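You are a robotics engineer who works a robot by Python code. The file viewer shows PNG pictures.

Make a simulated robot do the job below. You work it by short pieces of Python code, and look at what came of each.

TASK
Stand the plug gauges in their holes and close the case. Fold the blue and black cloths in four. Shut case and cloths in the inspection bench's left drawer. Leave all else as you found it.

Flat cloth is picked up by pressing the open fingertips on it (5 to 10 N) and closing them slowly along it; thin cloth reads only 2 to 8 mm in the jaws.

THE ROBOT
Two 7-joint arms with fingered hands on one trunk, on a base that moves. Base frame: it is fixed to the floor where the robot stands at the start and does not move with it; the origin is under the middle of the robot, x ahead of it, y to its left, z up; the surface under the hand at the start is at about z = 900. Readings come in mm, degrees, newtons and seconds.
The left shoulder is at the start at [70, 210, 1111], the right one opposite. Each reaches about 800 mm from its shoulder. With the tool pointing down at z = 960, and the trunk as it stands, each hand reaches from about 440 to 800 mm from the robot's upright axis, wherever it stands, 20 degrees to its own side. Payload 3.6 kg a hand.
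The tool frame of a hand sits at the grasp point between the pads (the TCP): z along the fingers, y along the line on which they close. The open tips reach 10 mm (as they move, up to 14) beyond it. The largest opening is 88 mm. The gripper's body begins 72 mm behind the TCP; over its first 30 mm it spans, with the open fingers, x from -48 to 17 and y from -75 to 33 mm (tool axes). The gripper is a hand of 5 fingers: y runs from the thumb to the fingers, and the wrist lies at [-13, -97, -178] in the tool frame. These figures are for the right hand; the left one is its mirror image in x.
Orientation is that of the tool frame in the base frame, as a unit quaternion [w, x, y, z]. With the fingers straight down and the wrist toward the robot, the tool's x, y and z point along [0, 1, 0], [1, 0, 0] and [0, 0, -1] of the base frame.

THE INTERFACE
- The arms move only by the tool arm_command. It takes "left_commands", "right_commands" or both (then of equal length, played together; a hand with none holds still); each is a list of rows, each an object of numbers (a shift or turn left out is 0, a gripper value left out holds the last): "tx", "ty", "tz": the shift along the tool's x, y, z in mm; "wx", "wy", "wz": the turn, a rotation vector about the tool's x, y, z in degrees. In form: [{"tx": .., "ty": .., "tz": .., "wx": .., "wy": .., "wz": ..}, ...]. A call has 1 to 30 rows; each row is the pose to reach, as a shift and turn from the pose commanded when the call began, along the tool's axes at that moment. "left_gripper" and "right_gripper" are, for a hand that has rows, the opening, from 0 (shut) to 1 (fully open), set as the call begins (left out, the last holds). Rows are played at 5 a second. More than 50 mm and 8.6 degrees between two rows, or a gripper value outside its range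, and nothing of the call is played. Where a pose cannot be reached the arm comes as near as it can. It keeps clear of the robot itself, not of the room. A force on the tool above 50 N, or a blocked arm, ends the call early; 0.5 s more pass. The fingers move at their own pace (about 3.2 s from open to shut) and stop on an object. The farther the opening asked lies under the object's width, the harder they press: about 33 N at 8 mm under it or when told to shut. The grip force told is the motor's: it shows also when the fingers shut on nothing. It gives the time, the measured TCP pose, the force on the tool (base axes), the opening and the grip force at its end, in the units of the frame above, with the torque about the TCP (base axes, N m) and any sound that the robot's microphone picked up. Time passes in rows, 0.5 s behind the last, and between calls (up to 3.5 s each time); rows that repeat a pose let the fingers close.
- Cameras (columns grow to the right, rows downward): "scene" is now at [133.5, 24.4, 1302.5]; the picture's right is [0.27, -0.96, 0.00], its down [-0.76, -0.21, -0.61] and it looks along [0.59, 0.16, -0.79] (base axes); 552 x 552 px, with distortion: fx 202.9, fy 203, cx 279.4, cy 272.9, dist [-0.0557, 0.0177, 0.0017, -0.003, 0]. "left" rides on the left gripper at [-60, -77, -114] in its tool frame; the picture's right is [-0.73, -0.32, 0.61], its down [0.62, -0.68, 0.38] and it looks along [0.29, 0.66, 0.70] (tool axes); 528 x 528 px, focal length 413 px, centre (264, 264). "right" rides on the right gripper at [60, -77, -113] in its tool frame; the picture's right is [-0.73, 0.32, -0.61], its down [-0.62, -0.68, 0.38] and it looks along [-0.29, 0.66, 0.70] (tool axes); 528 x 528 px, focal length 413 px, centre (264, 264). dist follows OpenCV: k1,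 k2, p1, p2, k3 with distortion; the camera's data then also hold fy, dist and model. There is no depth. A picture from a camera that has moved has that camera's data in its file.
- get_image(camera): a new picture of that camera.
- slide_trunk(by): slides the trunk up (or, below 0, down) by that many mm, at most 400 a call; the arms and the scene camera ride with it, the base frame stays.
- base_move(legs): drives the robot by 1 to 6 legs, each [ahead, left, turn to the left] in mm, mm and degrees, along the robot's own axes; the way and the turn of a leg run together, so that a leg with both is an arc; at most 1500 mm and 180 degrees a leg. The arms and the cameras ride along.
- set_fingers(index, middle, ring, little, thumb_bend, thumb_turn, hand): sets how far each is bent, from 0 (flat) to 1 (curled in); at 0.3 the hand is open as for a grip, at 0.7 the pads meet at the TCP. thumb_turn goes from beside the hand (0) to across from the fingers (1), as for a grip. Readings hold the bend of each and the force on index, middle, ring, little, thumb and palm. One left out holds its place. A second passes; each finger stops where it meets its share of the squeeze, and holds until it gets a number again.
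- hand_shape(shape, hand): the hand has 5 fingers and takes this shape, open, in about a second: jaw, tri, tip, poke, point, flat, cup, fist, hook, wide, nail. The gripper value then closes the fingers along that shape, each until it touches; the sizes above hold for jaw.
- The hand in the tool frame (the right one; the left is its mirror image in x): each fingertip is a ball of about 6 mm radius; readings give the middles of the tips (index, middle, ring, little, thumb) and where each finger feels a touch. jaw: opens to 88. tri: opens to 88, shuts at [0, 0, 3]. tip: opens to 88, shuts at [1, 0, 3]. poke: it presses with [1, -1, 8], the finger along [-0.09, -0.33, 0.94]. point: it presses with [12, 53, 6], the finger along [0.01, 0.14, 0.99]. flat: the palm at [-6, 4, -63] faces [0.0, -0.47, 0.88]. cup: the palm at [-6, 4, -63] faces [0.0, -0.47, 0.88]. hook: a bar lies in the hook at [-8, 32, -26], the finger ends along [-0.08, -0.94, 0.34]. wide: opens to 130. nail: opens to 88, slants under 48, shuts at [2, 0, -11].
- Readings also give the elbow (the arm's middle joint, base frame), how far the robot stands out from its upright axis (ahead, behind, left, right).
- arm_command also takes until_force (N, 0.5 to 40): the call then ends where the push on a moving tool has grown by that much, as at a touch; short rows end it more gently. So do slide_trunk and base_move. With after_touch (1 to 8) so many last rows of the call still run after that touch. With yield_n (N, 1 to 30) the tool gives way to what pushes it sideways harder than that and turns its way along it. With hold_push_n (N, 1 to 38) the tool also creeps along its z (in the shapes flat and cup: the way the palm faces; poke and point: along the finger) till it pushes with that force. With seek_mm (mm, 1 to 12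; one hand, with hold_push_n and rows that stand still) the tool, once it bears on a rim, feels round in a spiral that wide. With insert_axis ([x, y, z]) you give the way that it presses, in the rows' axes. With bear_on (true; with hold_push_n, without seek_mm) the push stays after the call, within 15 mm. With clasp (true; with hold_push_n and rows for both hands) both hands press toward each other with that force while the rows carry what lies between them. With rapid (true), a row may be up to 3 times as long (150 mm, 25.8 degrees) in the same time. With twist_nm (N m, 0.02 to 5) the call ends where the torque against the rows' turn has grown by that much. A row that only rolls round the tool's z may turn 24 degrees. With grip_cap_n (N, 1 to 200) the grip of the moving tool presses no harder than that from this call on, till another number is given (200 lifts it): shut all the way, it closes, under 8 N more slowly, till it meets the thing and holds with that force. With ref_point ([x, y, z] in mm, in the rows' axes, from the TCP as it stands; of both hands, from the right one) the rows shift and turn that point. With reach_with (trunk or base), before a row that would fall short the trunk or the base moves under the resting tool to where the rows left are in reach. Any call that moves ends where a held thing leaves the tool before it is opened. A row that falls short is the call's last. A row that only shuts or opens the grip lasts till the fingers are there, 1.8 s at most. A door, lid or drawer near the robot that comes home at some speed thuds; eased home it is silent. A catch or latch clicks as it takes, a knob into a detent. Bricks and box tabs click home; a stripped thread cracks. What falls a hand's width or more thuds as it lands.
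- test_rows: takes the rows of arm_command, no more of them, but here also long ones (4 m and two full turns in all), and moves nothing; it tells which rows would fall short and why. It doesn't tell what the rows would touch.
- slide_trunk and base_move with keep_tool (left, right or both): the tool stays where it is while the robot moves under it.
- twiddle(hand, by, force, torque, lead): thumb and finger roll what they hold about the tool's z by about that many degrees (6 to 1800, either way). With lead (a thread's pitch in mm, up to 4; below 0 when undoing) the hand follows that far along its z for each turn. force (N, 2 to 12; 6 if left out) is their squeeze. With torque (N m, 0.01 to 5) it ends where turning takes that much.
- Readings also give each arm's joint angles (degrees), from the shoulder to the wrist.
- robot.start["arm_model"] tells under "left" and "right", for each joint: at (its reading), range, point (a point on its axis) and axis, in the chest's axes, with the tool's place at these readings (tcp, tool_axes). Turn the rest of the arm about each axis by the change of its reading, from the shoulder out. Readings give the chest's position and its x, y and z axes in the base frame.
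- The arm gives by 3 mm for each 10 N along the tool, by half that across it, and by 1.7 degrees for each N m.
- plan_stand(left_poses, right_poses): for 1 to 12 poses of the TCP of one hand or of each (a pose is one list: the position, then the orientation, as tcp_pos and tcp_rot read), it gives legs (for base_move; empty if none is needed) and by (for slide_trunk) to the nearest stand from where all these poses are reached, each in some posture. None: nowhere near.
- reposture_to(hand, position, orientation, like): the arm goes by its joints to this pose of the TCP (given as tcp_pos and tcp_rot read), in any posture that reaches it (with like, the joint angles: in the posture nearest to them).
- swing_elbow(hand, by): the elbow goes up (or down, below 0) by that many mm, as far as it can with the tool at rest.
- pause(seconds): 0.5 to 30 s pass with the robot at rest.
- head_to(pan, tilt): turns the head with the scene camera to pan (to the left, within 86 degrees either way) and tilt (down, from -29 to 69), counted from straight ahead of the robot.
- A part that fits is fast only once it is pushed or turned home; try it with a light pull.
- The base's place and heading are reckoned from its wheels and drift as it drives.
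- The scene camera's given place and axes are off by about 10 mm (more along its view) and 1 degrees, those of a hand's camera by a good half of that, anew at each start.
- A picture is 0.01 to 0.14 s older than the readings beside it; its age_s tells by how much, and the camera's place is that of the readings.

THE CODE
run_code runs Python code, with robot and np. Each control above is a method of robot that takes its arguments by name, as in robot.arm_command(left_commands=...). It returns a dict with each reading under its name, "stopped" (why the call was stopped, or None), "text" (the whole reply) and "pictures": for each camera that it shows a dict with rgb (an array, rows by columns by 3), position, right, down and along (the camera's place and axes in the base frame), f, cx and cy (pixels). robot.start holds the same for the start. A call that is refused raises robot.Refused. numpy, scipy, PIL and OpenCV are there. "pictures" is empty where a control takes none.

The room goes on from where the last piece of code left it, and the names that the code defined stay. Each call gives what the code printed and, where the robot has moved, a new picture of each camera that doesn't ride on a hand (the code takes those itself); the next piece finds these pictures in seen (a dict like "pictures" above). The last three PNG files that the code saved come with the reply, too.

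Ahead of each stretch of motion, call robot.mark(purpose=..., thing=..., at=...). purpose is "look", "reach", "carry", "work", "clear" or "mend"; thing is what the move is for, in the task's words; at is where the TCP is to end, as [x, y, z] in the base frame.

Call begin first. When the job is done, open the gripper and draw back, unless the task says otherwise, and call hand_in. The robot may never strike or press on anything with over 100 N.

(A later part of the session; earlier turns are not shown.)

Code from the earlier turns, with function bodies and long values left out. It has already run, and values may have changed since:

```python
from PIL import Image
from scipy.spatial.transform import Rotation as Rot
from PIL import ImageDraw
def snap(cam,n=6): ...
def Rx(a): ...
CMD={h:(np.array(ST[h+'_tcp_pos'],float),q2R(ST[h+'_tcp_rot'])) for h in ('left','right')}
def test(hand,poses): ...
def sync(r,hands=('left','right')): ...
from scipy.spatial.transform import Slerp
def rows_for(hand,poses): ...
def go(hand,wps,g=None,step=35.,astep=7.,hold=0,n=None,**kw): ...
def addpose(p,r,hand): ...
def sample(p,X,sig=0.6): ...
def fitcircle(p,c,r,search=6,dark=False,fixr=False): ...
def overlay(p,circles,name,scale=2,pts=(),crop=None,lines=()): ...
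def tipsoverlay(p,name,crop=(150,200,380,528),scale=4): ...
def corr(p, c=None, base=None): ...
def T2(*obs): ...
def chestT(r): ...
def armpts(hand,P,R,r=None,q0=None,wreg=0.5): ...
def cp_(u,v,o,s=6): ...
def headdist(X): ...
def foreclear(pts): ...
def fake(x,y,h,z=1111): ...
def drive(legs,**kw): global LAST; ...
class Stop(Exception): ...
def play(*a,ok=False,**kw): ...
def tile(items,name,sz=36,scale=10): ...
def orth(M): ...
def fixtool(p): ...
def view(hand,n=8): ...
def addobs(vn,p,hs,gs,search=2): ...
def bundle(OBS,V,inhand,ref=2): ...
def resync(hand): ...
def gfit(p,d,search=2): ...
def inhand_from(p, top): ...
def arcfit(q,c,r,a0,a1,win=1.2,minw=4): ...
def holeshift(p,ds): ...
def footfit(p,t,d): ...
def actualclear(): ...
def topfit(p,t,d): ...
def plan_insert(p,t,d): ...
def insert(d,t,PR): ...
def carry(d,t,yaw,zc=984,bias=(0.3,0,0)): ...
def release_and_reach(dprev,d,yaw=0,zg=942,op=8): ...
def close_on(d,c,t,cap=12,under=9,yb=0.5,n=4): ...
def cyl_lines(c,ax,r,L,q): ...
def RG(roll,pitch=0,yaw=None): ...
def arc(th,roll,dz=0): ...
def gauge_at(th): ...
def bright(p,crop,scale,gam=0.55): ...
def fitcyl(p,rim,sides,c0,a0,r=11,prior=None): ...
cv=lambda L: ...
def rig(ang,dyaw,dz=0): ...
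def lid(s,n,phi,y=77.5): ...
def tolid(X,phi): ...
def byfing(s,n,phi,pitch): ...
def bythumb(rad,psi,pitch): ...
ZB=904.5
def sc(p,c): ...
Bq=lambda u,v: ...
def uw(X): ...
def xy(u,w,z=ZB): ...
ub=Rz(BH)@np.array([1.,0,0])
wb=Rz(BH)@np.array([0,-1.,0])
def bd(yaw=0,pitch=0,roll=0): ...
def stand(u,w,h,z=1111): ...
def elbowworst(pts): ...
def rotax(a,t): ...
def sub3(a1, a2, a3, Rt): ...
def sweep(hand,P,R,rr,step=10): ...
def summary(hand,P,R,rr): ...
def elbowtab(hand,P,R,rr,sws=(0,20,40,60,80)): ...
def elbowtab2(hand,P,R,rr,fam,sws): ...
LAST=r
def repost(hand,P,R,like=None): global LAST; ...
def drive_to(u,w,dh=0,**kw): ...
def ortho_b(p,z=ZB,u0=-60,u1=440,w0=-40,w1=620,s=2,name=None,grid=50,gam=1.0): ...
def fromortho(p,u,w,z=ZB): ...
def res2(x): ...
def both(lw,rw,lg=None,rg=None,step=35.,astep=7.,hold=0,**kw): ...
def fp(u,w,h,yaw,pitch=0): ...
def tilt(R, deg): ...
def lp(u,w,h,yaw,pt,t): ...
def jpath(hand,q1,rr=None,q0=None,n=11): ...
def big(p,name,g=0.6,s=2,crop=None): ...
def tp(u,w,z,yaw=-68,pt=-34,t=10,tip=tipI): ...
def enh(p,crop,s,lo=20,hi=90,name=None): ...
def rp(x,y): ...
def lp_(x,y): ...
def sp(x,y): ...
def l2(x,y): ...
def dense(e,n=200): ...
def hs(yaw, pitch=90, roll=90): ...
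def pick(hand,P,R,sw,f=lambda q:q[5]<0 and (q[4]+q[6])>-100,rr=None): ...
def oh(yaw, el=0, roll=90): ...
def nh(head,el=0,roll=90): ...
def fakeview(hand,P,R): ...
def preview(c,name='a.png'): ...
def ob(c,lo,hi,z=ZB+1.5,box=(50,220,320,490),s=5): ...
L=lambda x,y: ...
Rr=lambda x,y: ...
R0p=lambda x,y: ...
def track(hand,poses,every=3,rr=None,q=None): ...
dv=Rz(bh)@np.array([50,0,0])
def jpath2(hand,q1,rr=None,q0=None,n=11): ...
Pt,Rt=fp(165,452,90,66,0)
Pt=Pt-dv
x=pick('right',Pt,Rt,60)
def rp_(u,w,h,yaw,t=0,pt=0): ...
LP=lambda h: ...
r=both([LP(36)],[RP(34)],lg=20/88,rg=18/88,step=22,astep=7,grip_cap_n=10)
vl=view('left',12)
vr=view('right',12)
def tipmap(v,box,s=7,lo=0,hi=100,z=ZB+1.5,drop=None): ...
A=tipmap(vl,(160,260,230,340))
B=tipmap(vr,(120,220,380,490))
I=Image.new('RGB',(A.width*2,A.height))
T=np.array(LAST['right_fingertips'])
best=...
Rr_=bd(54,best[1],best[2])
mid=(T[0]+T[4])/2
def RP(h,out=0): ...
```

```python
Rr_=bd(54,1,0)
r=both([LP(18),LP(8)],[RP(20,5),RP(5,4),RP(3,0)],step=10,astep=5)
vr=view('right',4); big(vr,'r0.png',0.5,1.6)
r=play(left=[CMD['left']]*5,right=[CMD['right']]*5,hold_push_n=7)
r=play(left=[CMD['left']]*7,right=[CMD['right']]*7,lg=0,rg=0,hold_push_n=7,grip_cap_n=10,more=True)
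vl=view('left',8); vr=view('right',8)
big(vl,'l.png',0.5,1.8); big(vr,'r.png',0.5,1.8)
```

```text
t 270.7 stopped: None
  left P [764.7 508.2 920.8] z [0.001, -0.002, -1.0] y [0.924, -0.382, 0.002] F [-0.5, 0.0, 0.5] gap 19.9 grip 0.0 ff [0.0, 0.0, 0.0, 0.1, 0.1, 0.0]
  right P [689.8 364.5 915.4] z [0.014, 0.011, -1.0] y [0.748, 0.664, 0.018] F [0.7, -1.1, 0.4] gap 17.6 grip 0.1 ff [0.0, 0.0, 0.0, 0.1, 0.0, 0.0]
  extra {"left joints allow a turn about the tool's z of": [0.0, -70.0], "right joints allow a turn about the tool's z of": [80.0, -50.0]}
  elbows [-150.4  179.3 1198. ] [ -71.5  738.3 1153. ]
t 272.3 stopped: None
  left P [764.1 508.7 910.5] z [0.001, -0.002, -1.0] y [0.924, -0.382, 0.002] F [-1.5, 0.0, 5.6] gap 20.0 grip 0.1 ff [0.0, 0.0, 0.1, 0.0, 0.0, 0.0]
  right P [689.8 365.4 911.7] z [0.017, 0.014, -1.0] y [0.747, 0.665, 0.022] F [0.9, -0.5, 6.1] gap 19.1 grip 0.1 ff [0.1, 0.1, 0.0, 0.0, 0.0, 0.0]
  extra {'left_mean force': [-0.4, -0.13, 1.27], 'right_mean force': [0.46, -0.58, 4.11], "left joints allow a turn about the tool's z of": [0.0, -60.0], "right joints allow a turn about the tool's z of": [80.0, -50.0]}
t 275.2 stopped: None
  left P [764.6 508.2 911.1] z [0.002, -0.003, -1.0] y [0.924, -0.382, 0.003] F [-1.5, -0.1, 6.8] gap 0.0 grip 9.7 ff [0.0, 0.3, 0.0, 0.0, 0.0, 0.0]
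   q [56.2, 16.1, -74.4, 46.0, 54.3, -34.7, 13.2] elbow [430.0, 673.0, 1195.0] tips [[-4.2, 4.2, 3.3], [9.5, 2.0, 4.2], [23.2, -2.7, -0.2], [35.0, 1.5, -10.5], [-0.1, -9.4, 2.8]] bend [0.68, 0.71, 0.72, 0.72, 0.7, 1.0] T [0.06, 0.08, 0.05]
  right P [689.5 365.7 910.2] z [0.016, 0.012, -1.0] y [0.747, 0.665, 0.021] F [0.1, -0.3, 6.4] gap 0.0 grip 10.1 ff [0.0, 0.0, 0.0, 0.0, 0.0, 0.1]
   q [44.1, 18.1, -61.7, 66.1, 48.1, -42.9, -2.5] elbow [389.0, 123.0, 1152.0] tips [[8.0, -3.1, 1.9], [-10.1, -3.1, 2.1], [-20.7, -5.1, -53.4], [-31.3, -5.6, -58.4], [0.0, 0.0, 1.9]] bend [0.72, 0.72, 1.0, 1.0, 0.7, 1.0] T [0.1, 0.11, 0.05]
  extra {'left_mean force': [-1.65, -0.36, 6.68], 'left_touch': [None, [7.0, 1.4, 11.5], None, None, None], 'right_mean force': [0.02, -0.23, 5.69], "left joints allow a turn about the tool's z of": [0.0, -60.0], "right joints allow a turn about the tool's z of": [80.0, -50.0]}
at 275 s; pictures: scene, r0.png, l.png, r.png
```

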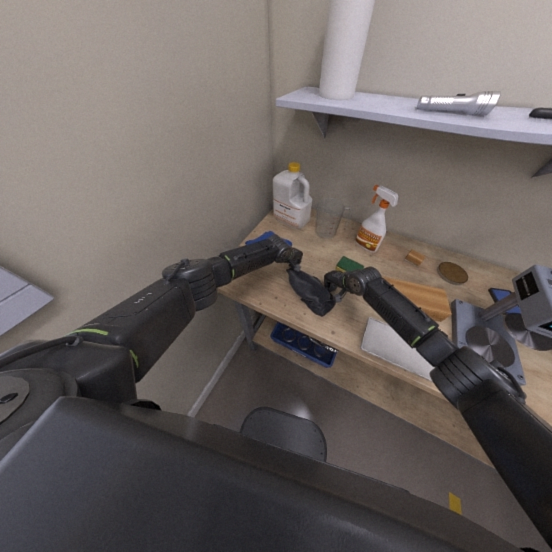

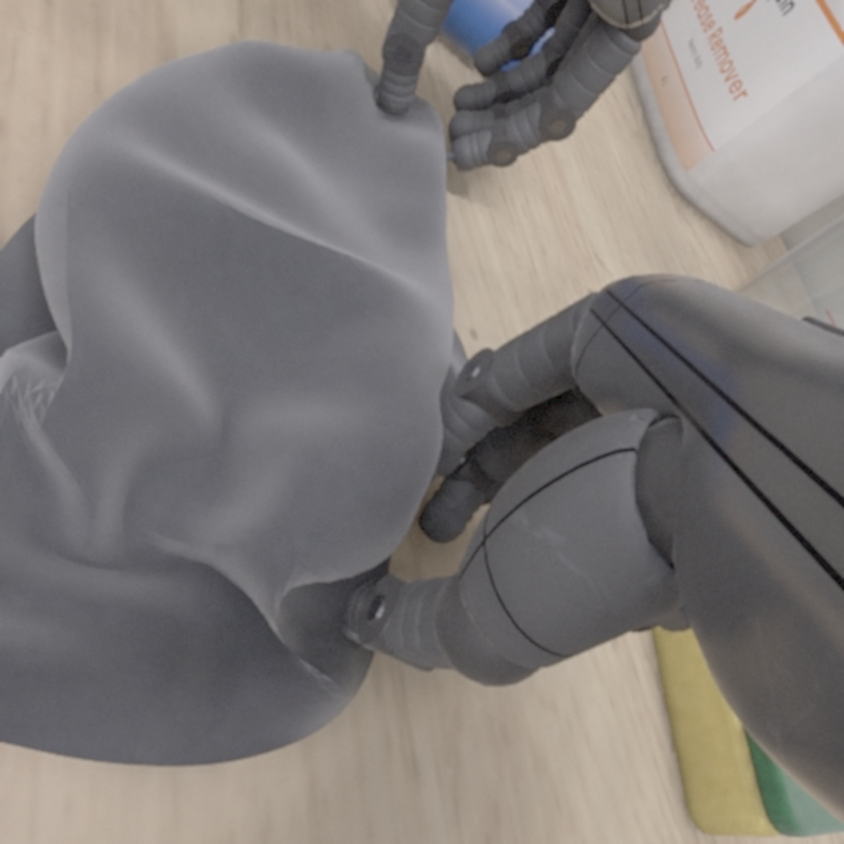

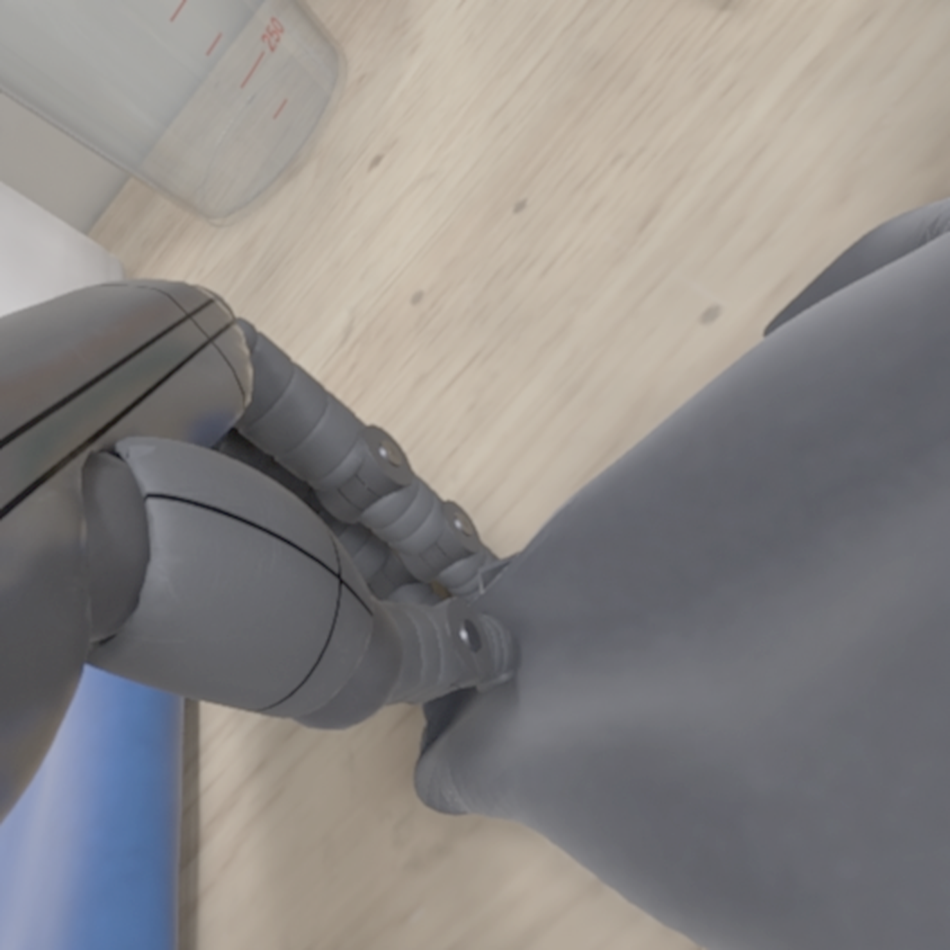

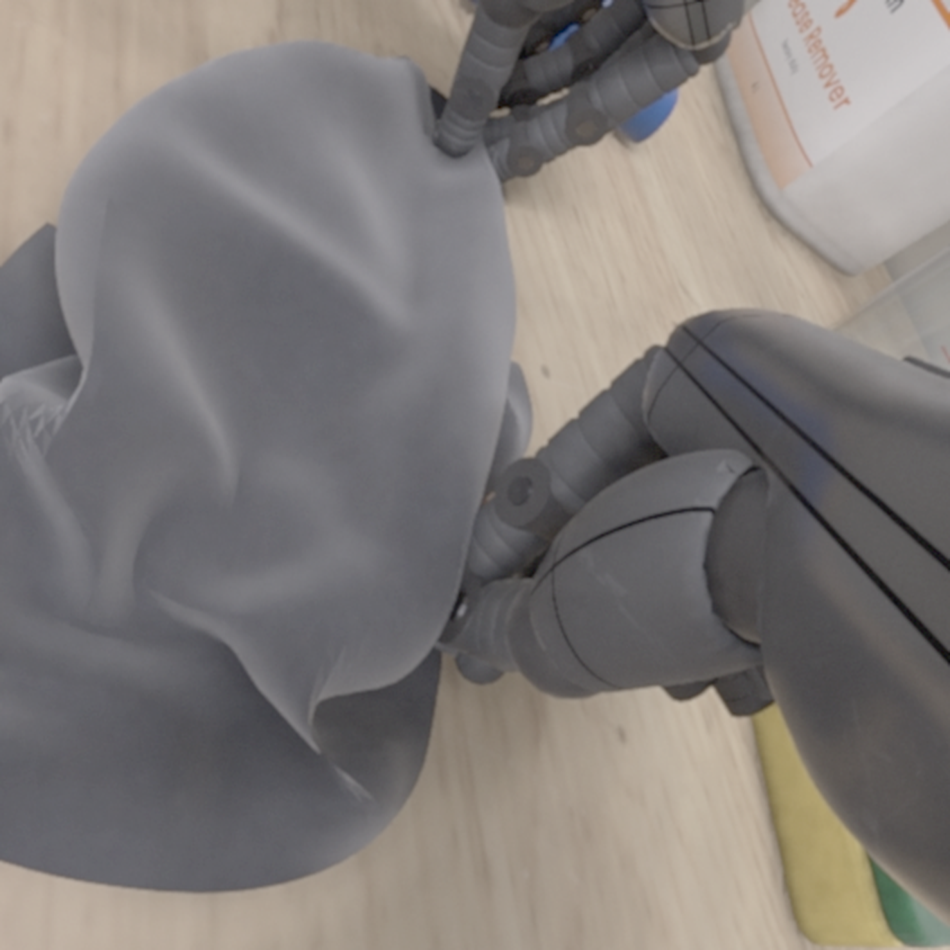

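```python
robot.mark(purpose='work',thing='black cloth',at=[float(v) for v in xy(200,480,935)])
r=go('right',[fp(178,442,6,52,1),fp(200,475,20,36,3)],step=12,astep=5,more=True)
vl=view('left',8); vr=view('right',8)
big(vl,'l.png',0.5,1.8); big(vr,'r.png',0.5,1.8)
```

```text
NOTE right off by [ 0.3 -1.2 -3.2]
t 277.3 stopped: None
  right P [710.3 317.8 929.8] z [0.045, 0.018, -0.999] y [0.913, 0.405, 0.049] F [0.3, 0.0, 0.0] gap 0.0 grip 2.9 ff [0.0, 0.0, 0.1, 0.0, 0.0, 0.0]
   q [41.2, 21.9, -55.7, 72.5, 32.4, -47.2, 19.3] elbow [376.0, 102.0, 1147.0] tips [[8.0, 1.9, 3.7], [-8.4, 1.0, 2.7], [-20.6, -4.0, -47.2], [-31.2, -6.6, -52.3], [0.0, 0.2, 0.6]] bend [0.69, 0.71, 0.96, 0.97, 0.7, 1.0] T [0.01, 0.07, 0.02]
  extra {'left_touch': [None, [6.7, 1.3, 10.9], None, None, None], "right joints allow a turn about the tool's z of": [70.0, -60.0]}
at 278 s; pictures: scene, l.png, r.png
```

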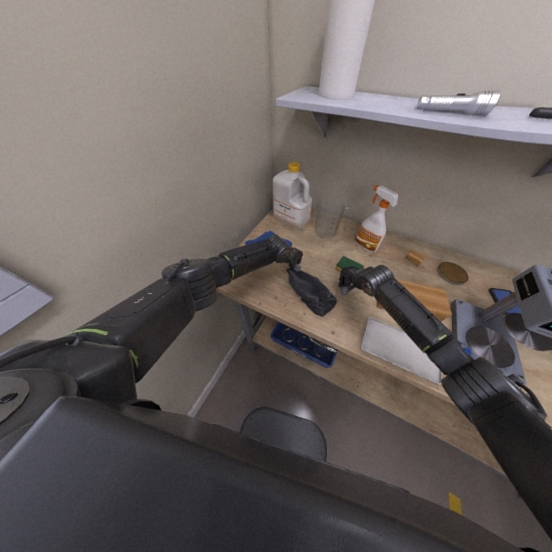

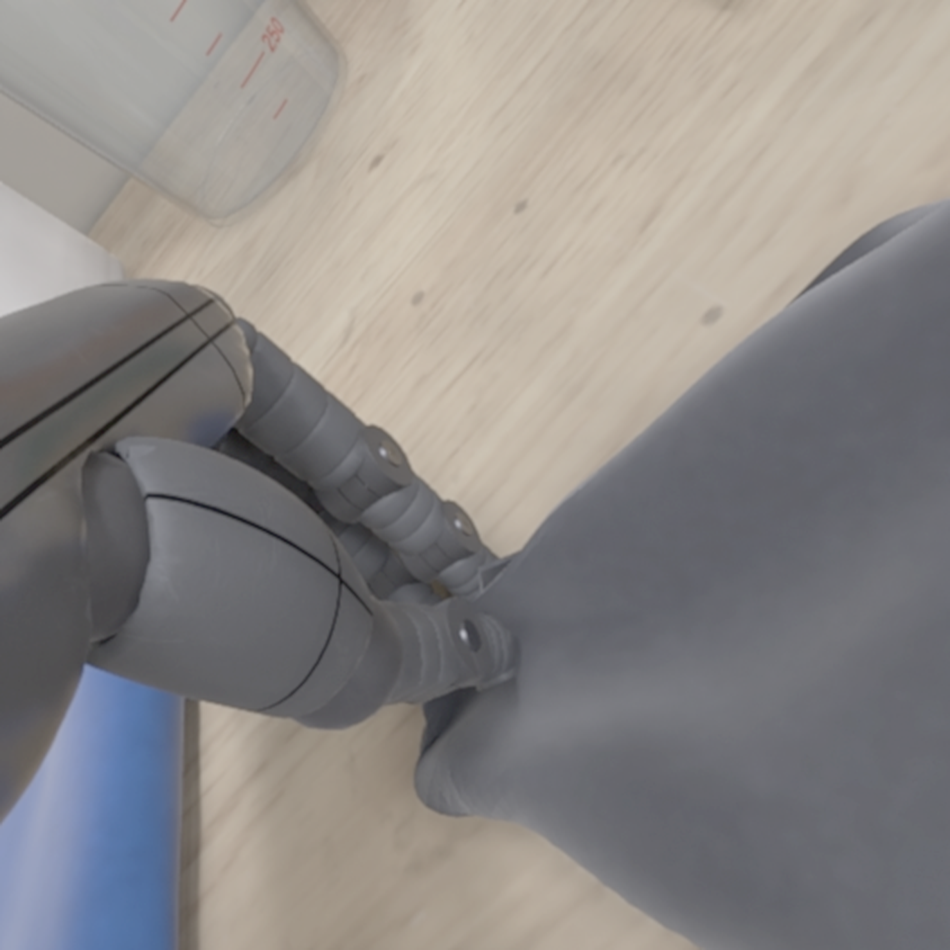

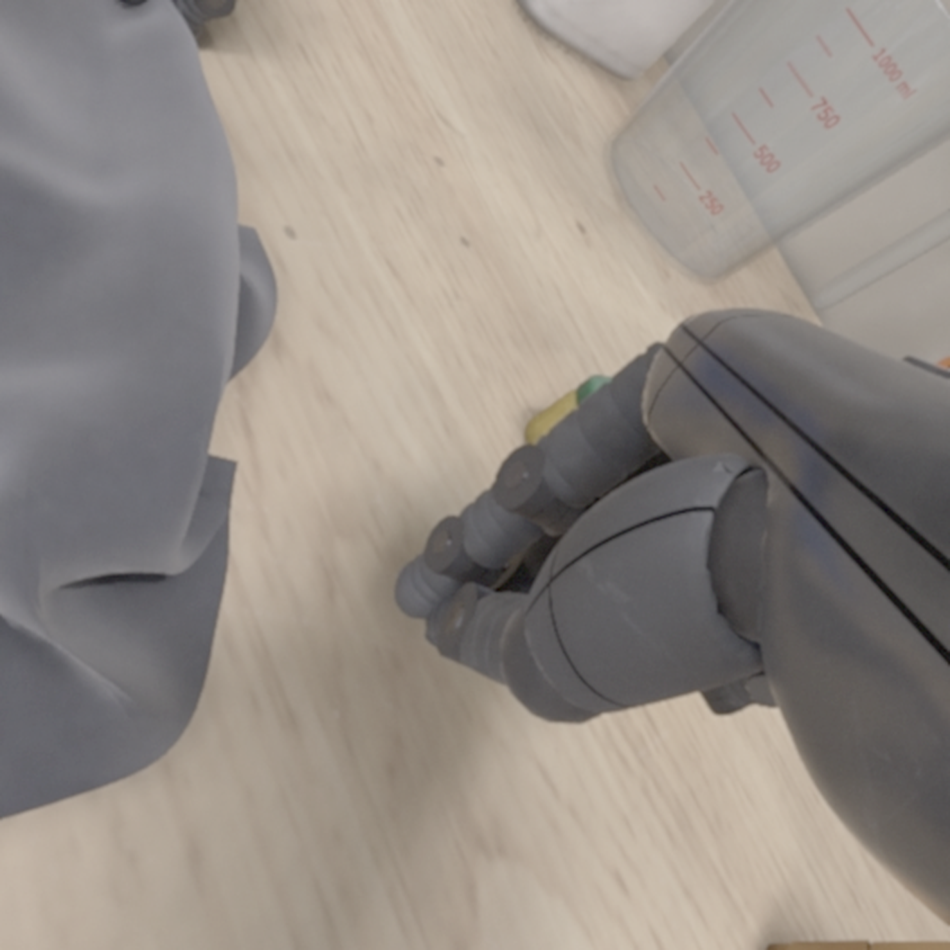

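```python
ps=snap('scene',16)
A=ob(corr(vr),0,100,box=(110,230,360,490),s=7); B=ob(corr(ps),10,130,box=(40,260,220,500),s=3.8)
I=Image.new('RGB',(A.width+B.width,A.height)); I.paste(A,(0,0)); I.paste(B,(A.width,0)); I.save('a.png')
print(uw(corr(vr)['position'])); print(LAST['left_contact_force'],LAST['left_fingertips'])
```

```text
[  95.3  480.2 1046. ]
[-1.6, 0.0, 6.9] [[-4.9, 4.3, 3.4], [9.5, 2.0, 4.2], [23.2, -2.7, -0.2], [35.0, 1.5, -10.5], [-0.1, -9.4, 2.8]]
at 278 s; pictures: a.png
```

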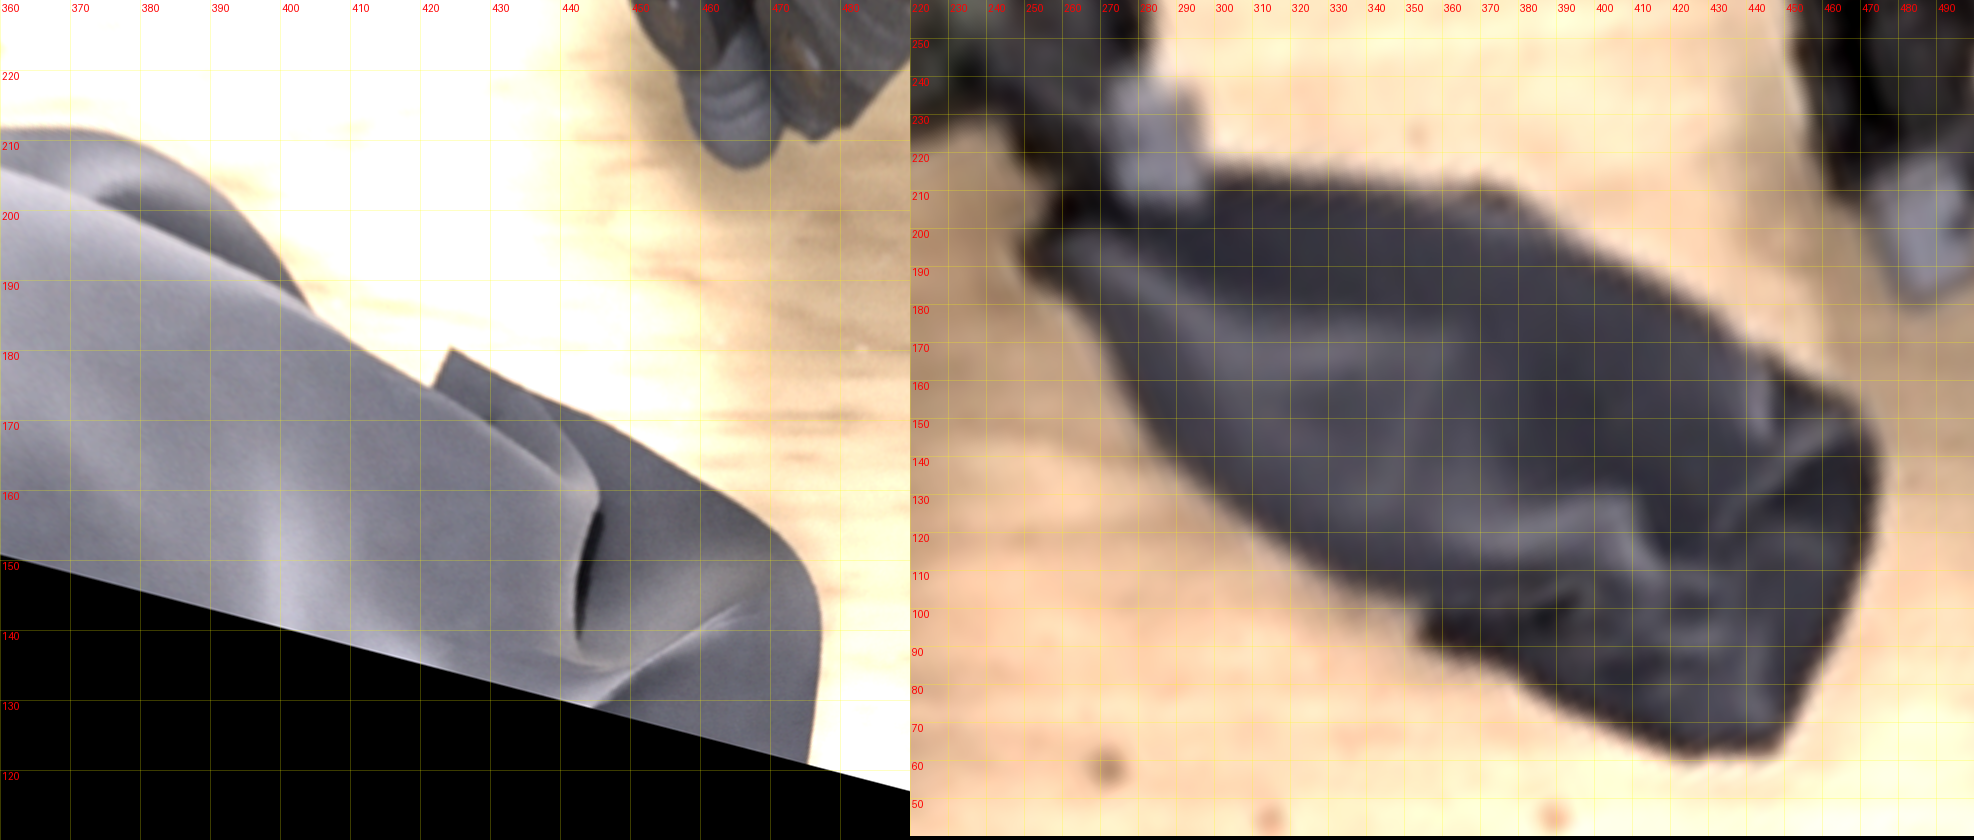

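```python
RP=lambda h: fp(157.5,442,h,-8,0)
rw=[fp(180,462,32,15,2),RP(30)]
print(test('right',rw+[RP(0)]))
robot.mark(purpose='mend',thing='black cloth',at=[float(v) for v in RP(0)[0]])
r=go('right',rw,g=20/88,step=18,astep=7.5,more=True)
vr=view('right',12)
tipmap(vr,(110,220,380,500)).save('a.png'); big(vr,'r.png',0.5,1.6)
```

```text
every row is in reach
right fingertips at the last pose, as now bent (base frame): [[681.0, 366.0, 907.0], [674.0, 350.0, 908.0], [664.0, 341.0, 959.0], [659.0, 333.0, 964.0], [676.0, 359.0, 910.0]]
  NOTE right off by [ 0.1 -1.2 -3.5]
t 280.3 stopped: None
  right P [675.5 359.  939.5] z [-0.004, -0.001, -1.0] y [0.94, -0.341, -0.004] F [1.1, -1.0, -0.1] gap 18.3 grip 0.0 ff [0.1, 0.1, 0.0, 0.0, 0.0, 0.0]
   q [35.3, 6.6, -50.5, 76.1, -3.2, -80.1, 67.1] elbow [364.0, 182.0, 1117.0] tips [[7.0, 15.8, 3.8], [-7.0, 16.3, 2.3], [-21.1, -5.8, -46.5], [-31.7, -6.5, -52.2], [0.2, -17.1, 3.3]] bend [0.6, 0.61, 0.95, 0.96, 0.61, 1.0] T [0.14, 0.14, 0.06]
  extra {'left_touch': [None, [6.7, 1.4, 10.7], None, None, None], "right joints allow a turn about the tool's z of": [0.0, -120.0]}
at 280 s; pictures: scene, a.png, r.png
```

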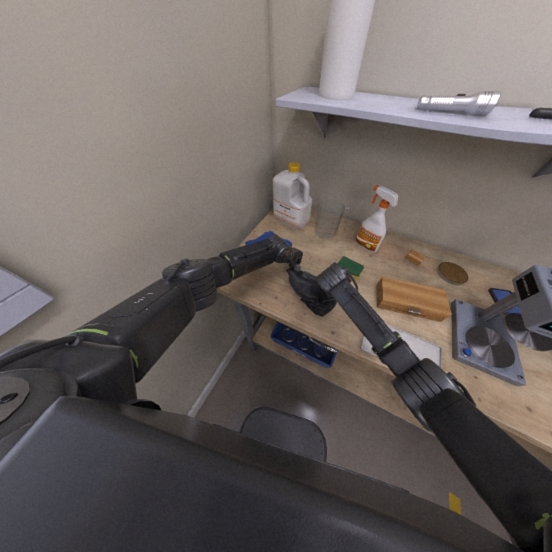

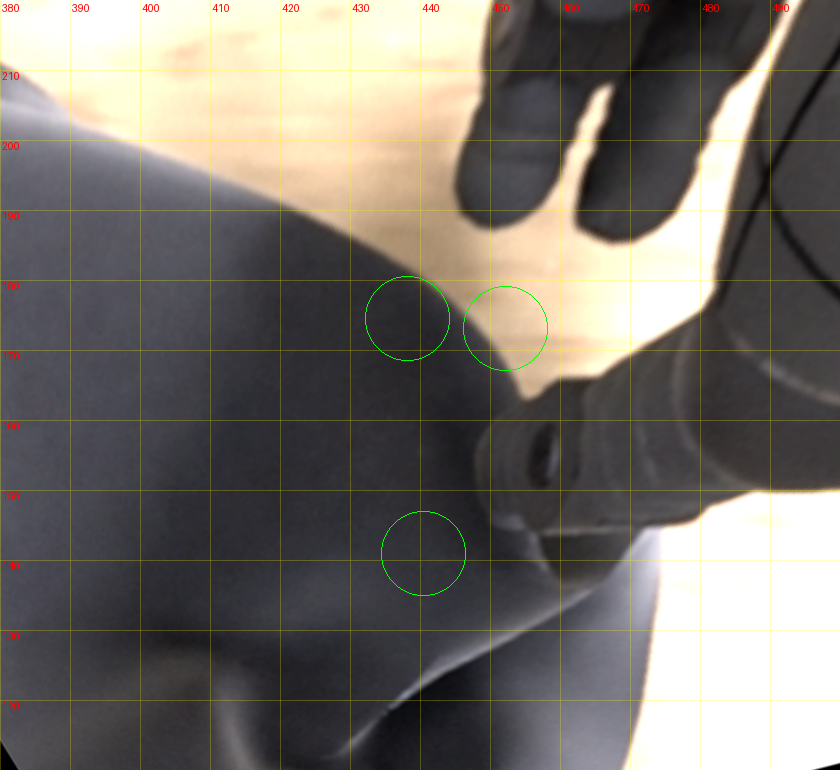

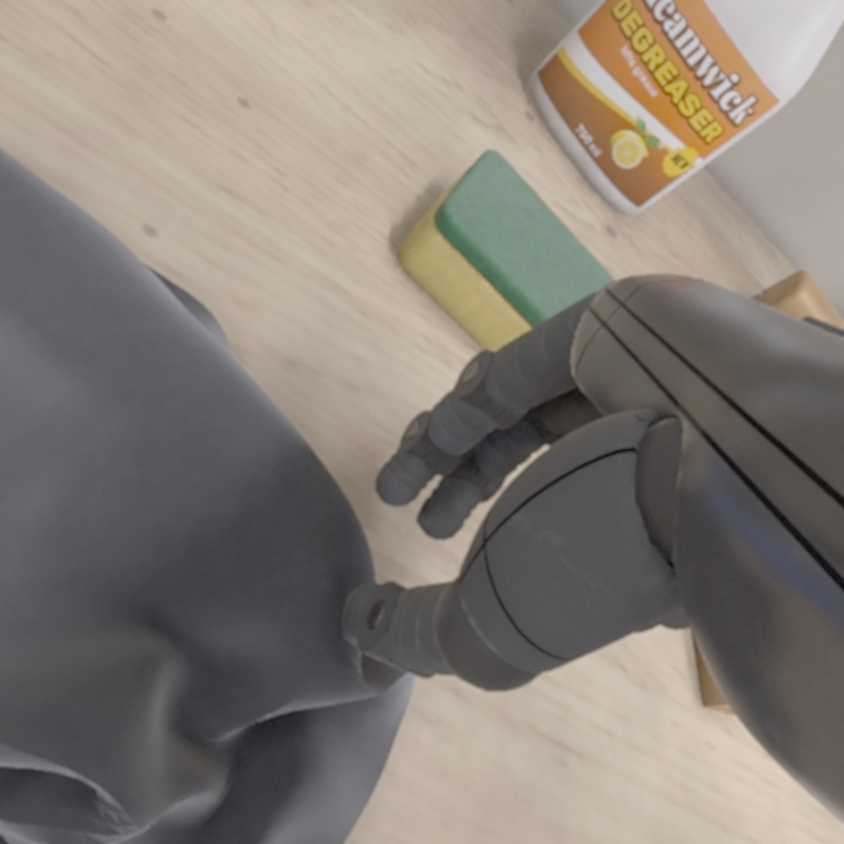

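```python
RP=lambda h: fp(157.5,442,h,-8,3)
r=go('right',[RP(7)],step=10)
r=play(right=[CMD['right']]*5,hold_push_n=8)
r=play(right=[CMD['right']]*7,rg=0,hold_push_n=8,grip_cap_n=10,more=True)
vr=view('right',8); big(vr,'r0.png',0.5,1.6)
robot.mark(purpose='work',thing='black cloth',at=[float(v) for v in xy(180,465,943)])
r=go('right',[fp(160,445,10,-7,4),fp(180,465,30,0,8)],step=12,more=True)
vl=view('left',8); vr=view('right',8)
big(vl,'l.png',0.5,1.6); big(vr,'r.png',0.5,1.6)
```

```text
NOTE right off by [ 0.9 -0.7 -3.5]
t 281.5 stopped: None
  right P [676.3 359.5 916.5] z [0.044, -0.018, -0.999] y [0.938, -0.342, 0.048] F [0.4, -1.1, 0.8] gap 18.3 grip 0.1 ff [0.0, 0.0, 0.1, 0.0, 0.0, 0.1]
  extra {'left_touch': [None, [6.6, 1.5, 11.0], None, None, None], "right joints allow a turn about the tool's z of": [10.0, -120.0]}
t 283.3 stopped: None
  right P [676.1 359.7 910.6] z [0.046, -0.017, -0.999] y [0.938, -0.342, 0.049] F [-0.7, -0.8, 8.9] gap 22.4 grip 1.0 ff [0.1, 0.0, 0.0, 0.1, 0.0, 0.0]
  extra {'left_mean force': [-0.53, -0.85, 6.46], 'left_touch': [None, [6.2, 2.1, 10.9], None, None, None], 'right_mean force': [-0.2, -0.64, 4.74], "right joints allow a turn about the tool's z of": [20.0, -120.0]}
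t 285.6 stopped: None
  right P [676.7 359.3 909.4] z [0.049, -0.017, -0.999] y [0.938, -0.342, 0.052] F [0.9, -0.9, 8.9] gap 9.6 grip 9.7 ff [0.1, 0.0, 0.1, 0.1, 0.0, 0.0]
   q [33.5, 5.7, -52.3, 71.2, -8.2, -73.8, 70.8] elbow [356.0, 187.0, 1111.0] tips [[7.1, 7.5, 1.9], [-8.3, 7.5, 2.4], [-20.2, -4.4, -55.4], [-31.1, -4.0, -59.0], [1.7, -5.0, -0.3]] bend [0.7, 0.69, 1.0, 1.0, 0.66, 1.0] T [0.08, 0.07, 0.03]
  extra {'left_mean force': [-0.52, -0.85, 6.37], 'left_touch': [None, [7.0, 2.9, 11.7], None, None, None], 'right_mean force': [0.38, -0.23, 7.15], "right joints allow a turn about the tool's z of": [20.0, -120.0]}
  NOTE right off by [ 0.   1.1 -4.2]
t 287.5 stopped: None
  right P [692.6 334.1 938.8] z [0.134, -0.03, -0.99] y [0.968, -0.208, 0.138] F [2.0, 3.1, -0.9] gap 6.4 grip 10.5 ff [0.0, 0.0, 0.1, 0.1, 0.1, 0.0]
   q [33.6, 12.8, -52.2, 79.8, -6.2, -69.8, 64.1] elbow [354.0, 149.0, 1114.0] tips [[7.5, 8.9, 3.1], [-8.7, 5.3, 2.0], [-20.2, -4.4, -55.4], [-31.1, -4.0, -59.0], [3.7, -5.2, 1.2]] bend [0.68, 0.71, 1.0, 1.0, 0.67, 1.0] T [0.11, 0.07, 0.11]
  extra {'left_touch': [None, [7.9, 1.7, 11.1], None, None, None], "right joints allow a turn about the tool's z of": [20.0, -120.0]}
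at 288 s; pictures: scene, r0.png, l.png, r.png
```

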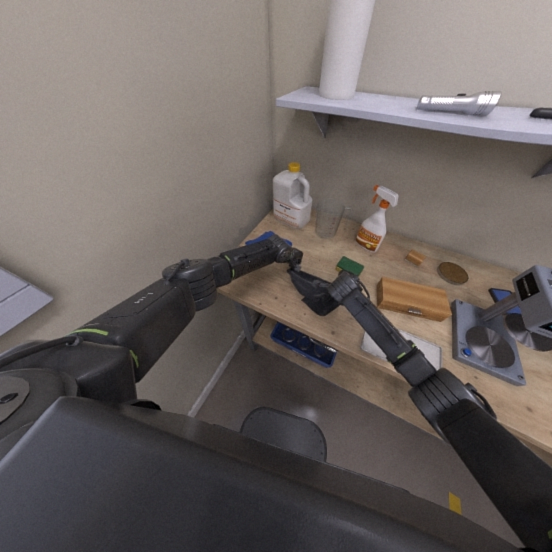

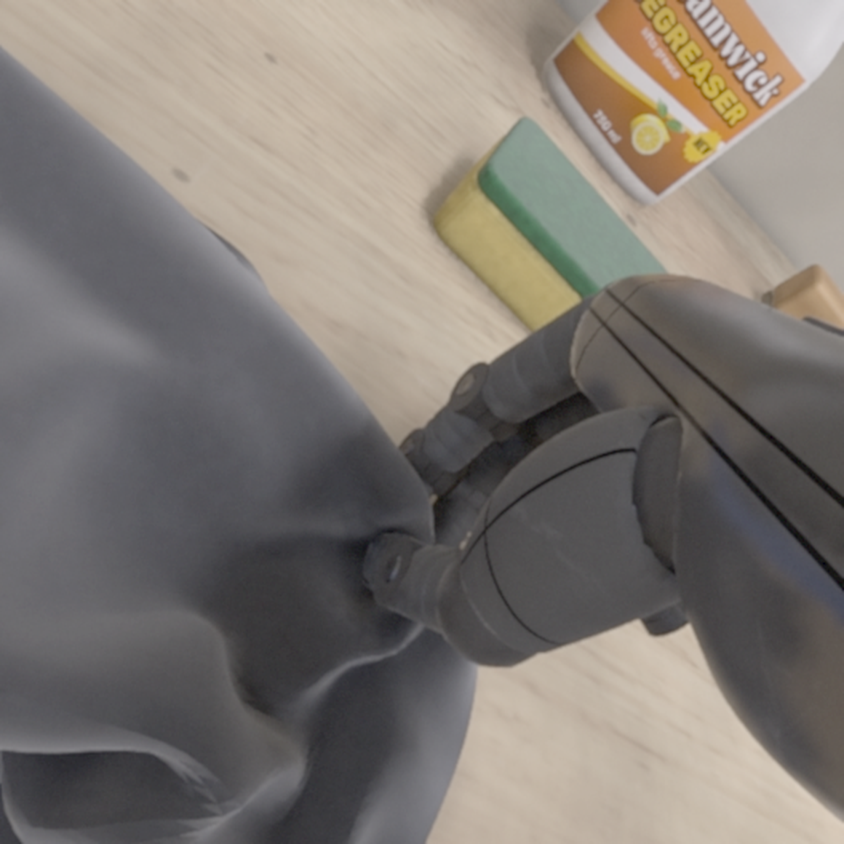

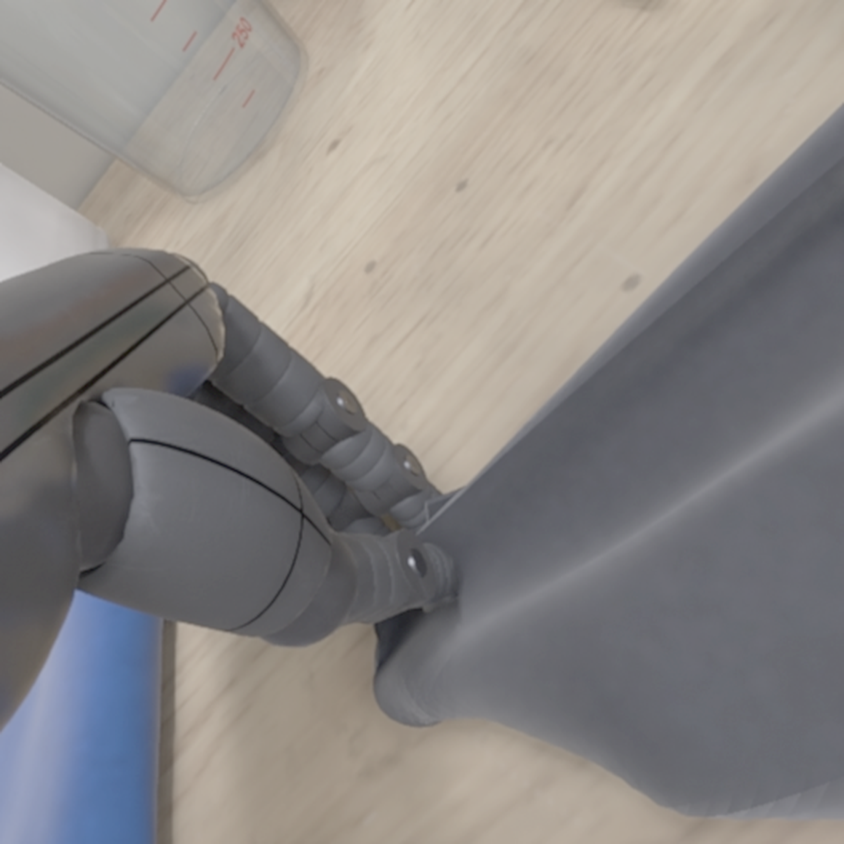

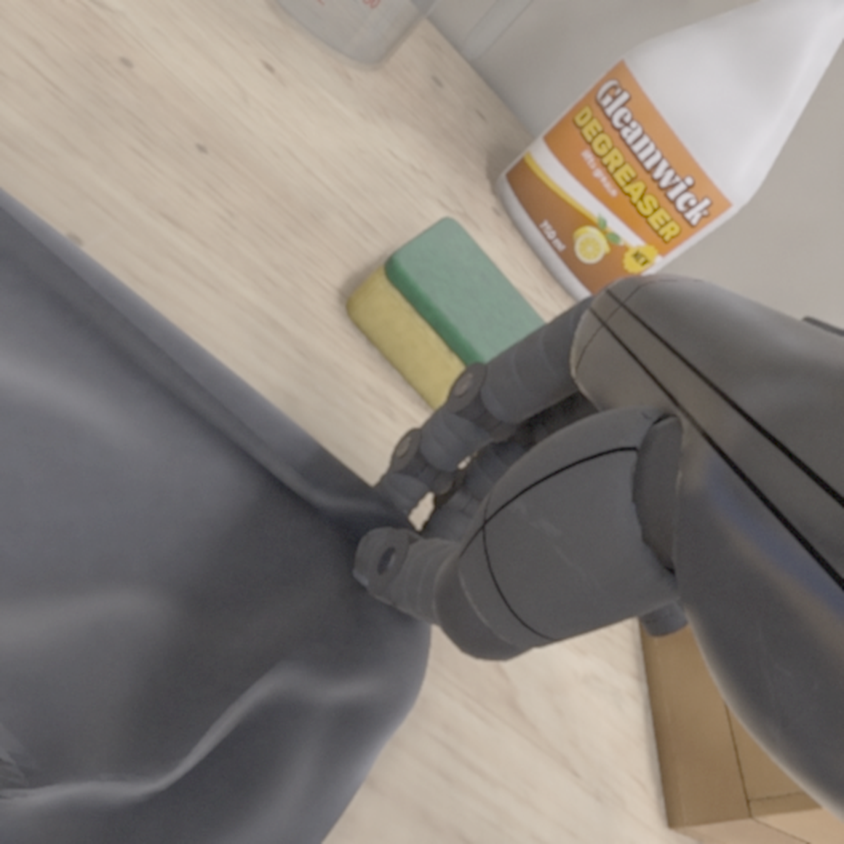

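```python
def bothp(lw,rw,nseg,**kw):
    # same number of rows for each waypoint pair, eased at the ends
    Ls=[CMD['left']]+lw; Rs=[CMD['right']]+rw; c=np.r_[0,np.cumsum(nseg)].astype(float); N=int(c[-1])+1
    v=np.ones(N); v[0]=.5; v[-1]=.5; s=np.cumsum(v)/v.sum()*c[-1]; s=np.clip(s,0,c[-1])
    out=[]
    for W in (Ls,Rs):
        Ps=np.array([p for p,_ in W]); sl=Slerp(c,Rot.from_matrix(np.array([r for _,r in W])))
        out.append([(np.array([np.interp(x,c,Ps[:,k]) for k in range(3)]),sl(x).as_matrix()) for x in s])
    return out
resync('left'); resync('right')
lw=[fp(200,284,50,-13,8),fp(160,290,300,-15,38)]; rw=[fp(178,465,55,8,12),fp(160,472,300,15,38)]
pl,pr=bothp(lw,rw,[3,10])
print([round(np.linalg.norm(a[0]-b[0])) for a,b in zip(pl,pr)])
print(test('left',pl)); print(test('right',pr)); track('left',pl,4); track('right',pr,4)
```

```text
[189, 186, 183, 182, 182, 182, 182, 182, 182, 182, 182, 182, 182, 182]
every row is in reach
left fingertips at the last pose, as now bent (base frame): [[714.0, 500.0, 1210.0], [718.0, 515.0, 1208.0], [719.0, 529.0, 1209.0], [721.0, 541.0, 1218.0], [706.0, 509.0, 1202.0]]
every row is in reach
right fingertips at the last pose, as now bent (base frame): [[680.0, 338.0, 1216.0], [677.0, 322.0, 1215.0], [635.0, 307.0, 1254.0], [633.0, 297.0, 1257.0], [668.0, 334.0, 1209.0]]
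0 [212. 280. 920.] [56, 18, -74, 50, 52, -35, 15] err 0.0 m 41 elb [-152.  179. 1195.]
4 [ 194.  285. 1000.] [53, 32, -69, 79, 38, -37, 29] err 0.0 m 44 elb [-193.  116. 1200.]
8 [ 178.  287. 1100.] [51, 41, -62, 98, 30, -40, 38] err 0.0 m 41 elb [-224.   80. 1213.]
12 [ 162.  290. 1200.] [51, 46, -54, 111, 25, -40, 43] err 0.0 m 33 elb [-242.   58. 1228.]
13 [ 160.  290. 1213.] [52, 47, -54, 112, 24, -40, 44] err 0.0 m 32 elb [-243.   56. 1230.]
0 [179. 464. 944.] [33, 13, -51, 81, -6, -69, 62] err 0.0 m 12 elb [-113.  718. 1112.]
4 [ 175.  466. 1005.] [30, 17, -47, 95, -8, -69, 54] err 0.0 m 12 elb [-122.  743. 1107.]
8 [ 168.  469. 1103.] [23, 11, -34, 110, -14, -72, 38] err 0.0 m 9 elb [-150.  724. 1088.]
12 [ 161.  472. 1201.] [21, 1, -24, 121, -17, -71, 20] err 0.0 m 10 elb [-167.  674. 1081.]
13 [ 160.  472. 1213.] [22, 0, -23, 122, -17, -71, 18] err 0.0 m 10 elb [-167.  668. 1082.]
at 288 s; pictures: scene
```

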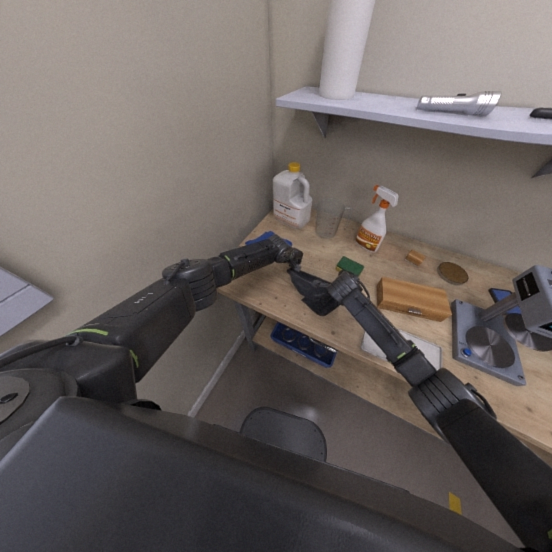

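```python
lw=[fp(200,286,50,-13,8),fp(160,302,300,-14,38)]; rw=[fp(178,467,55,8,12),fp(160,484,300,16,38)]
pl,pr=bothp(lw,rw,[3,10])
robot.mark(purpose='work',thing='black cloth',at=[float(v) for v in lw[-1][0]])
r=play(left=pl,right=pr,more=True); print(uw(r['left_elbow']))
ps=snap('scene',3); vl=view('left',2); vr=view('right',2)
enh(ps,(250,170,420,340),6,10,150,'s.png'); big(vl,'l.png',0.5,1.4); big(vr,'r.png',0.5,1.4)
```

```text
NOTE left off by [-0.7 -0.6 -3.3]
t 291.5 stopped: None
  left P [ 706.8  495.9 1209.7] z [0.551, -0.266, -0.791] y [0.712, -0.344, 0.612] F [-2.3, 1.0, 0.5] gap 0.0 grip 9.9 ff [0.0, 0.1, 0.0, 0.1, 0.0, 0.0]
   q [52.0, 45.0, -55.0, 114.1, 20.1, -44.3, 48.0] elbow [370.0, 815.0, 1226.0] tips [[-4.9, 4.3, 3.4], [10.2, 2.5, 3.8], [23.2, -2.7, -0.2], [35.0, 1.5, -10.5], [0.7, -8.0, 2.8]] bend [0.68, 0.7, 0.72, 0.72, 0.7, 1.0] T [-0.02, 0.03, 0.05]
  right P [ 669.5  318.4 1213.1] z [0.612, 0.038, -0.79] y [0.789, 0.05, 0.613] F [1.3, -0.7, 0.8] gap 6.4 grip 10.1 ff [0.0, 0.0, 0.0, 0.0, 0.1, 0.0]
   q [40.5, 29.3, -46.8, 124.3, -5.6, -77.9, 52.7] elbow [366.0, 63.0, 1158.0] tips [[7.6, 7.8, 2.5], [-8.7, 5.3, 2.0], [-20.2, -4.4, -55.4], [-31.1, -4.0, -59.0], [3.7, -5.2, 1.2]] bend [0.68, 0.7, 1.0, 1.0, 0.67, 1.0] T [0.03, 0.23, 0.19]
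  extra {"left joints allow a turn about the tool's z of": [30.0, -40.0], "right joints allow a turn about the tool's z of": [30.0, -270.0]}
[-237.2   62.  1226. ]
at 293 s; pictures: scene, s.png, l.png, r.png
```

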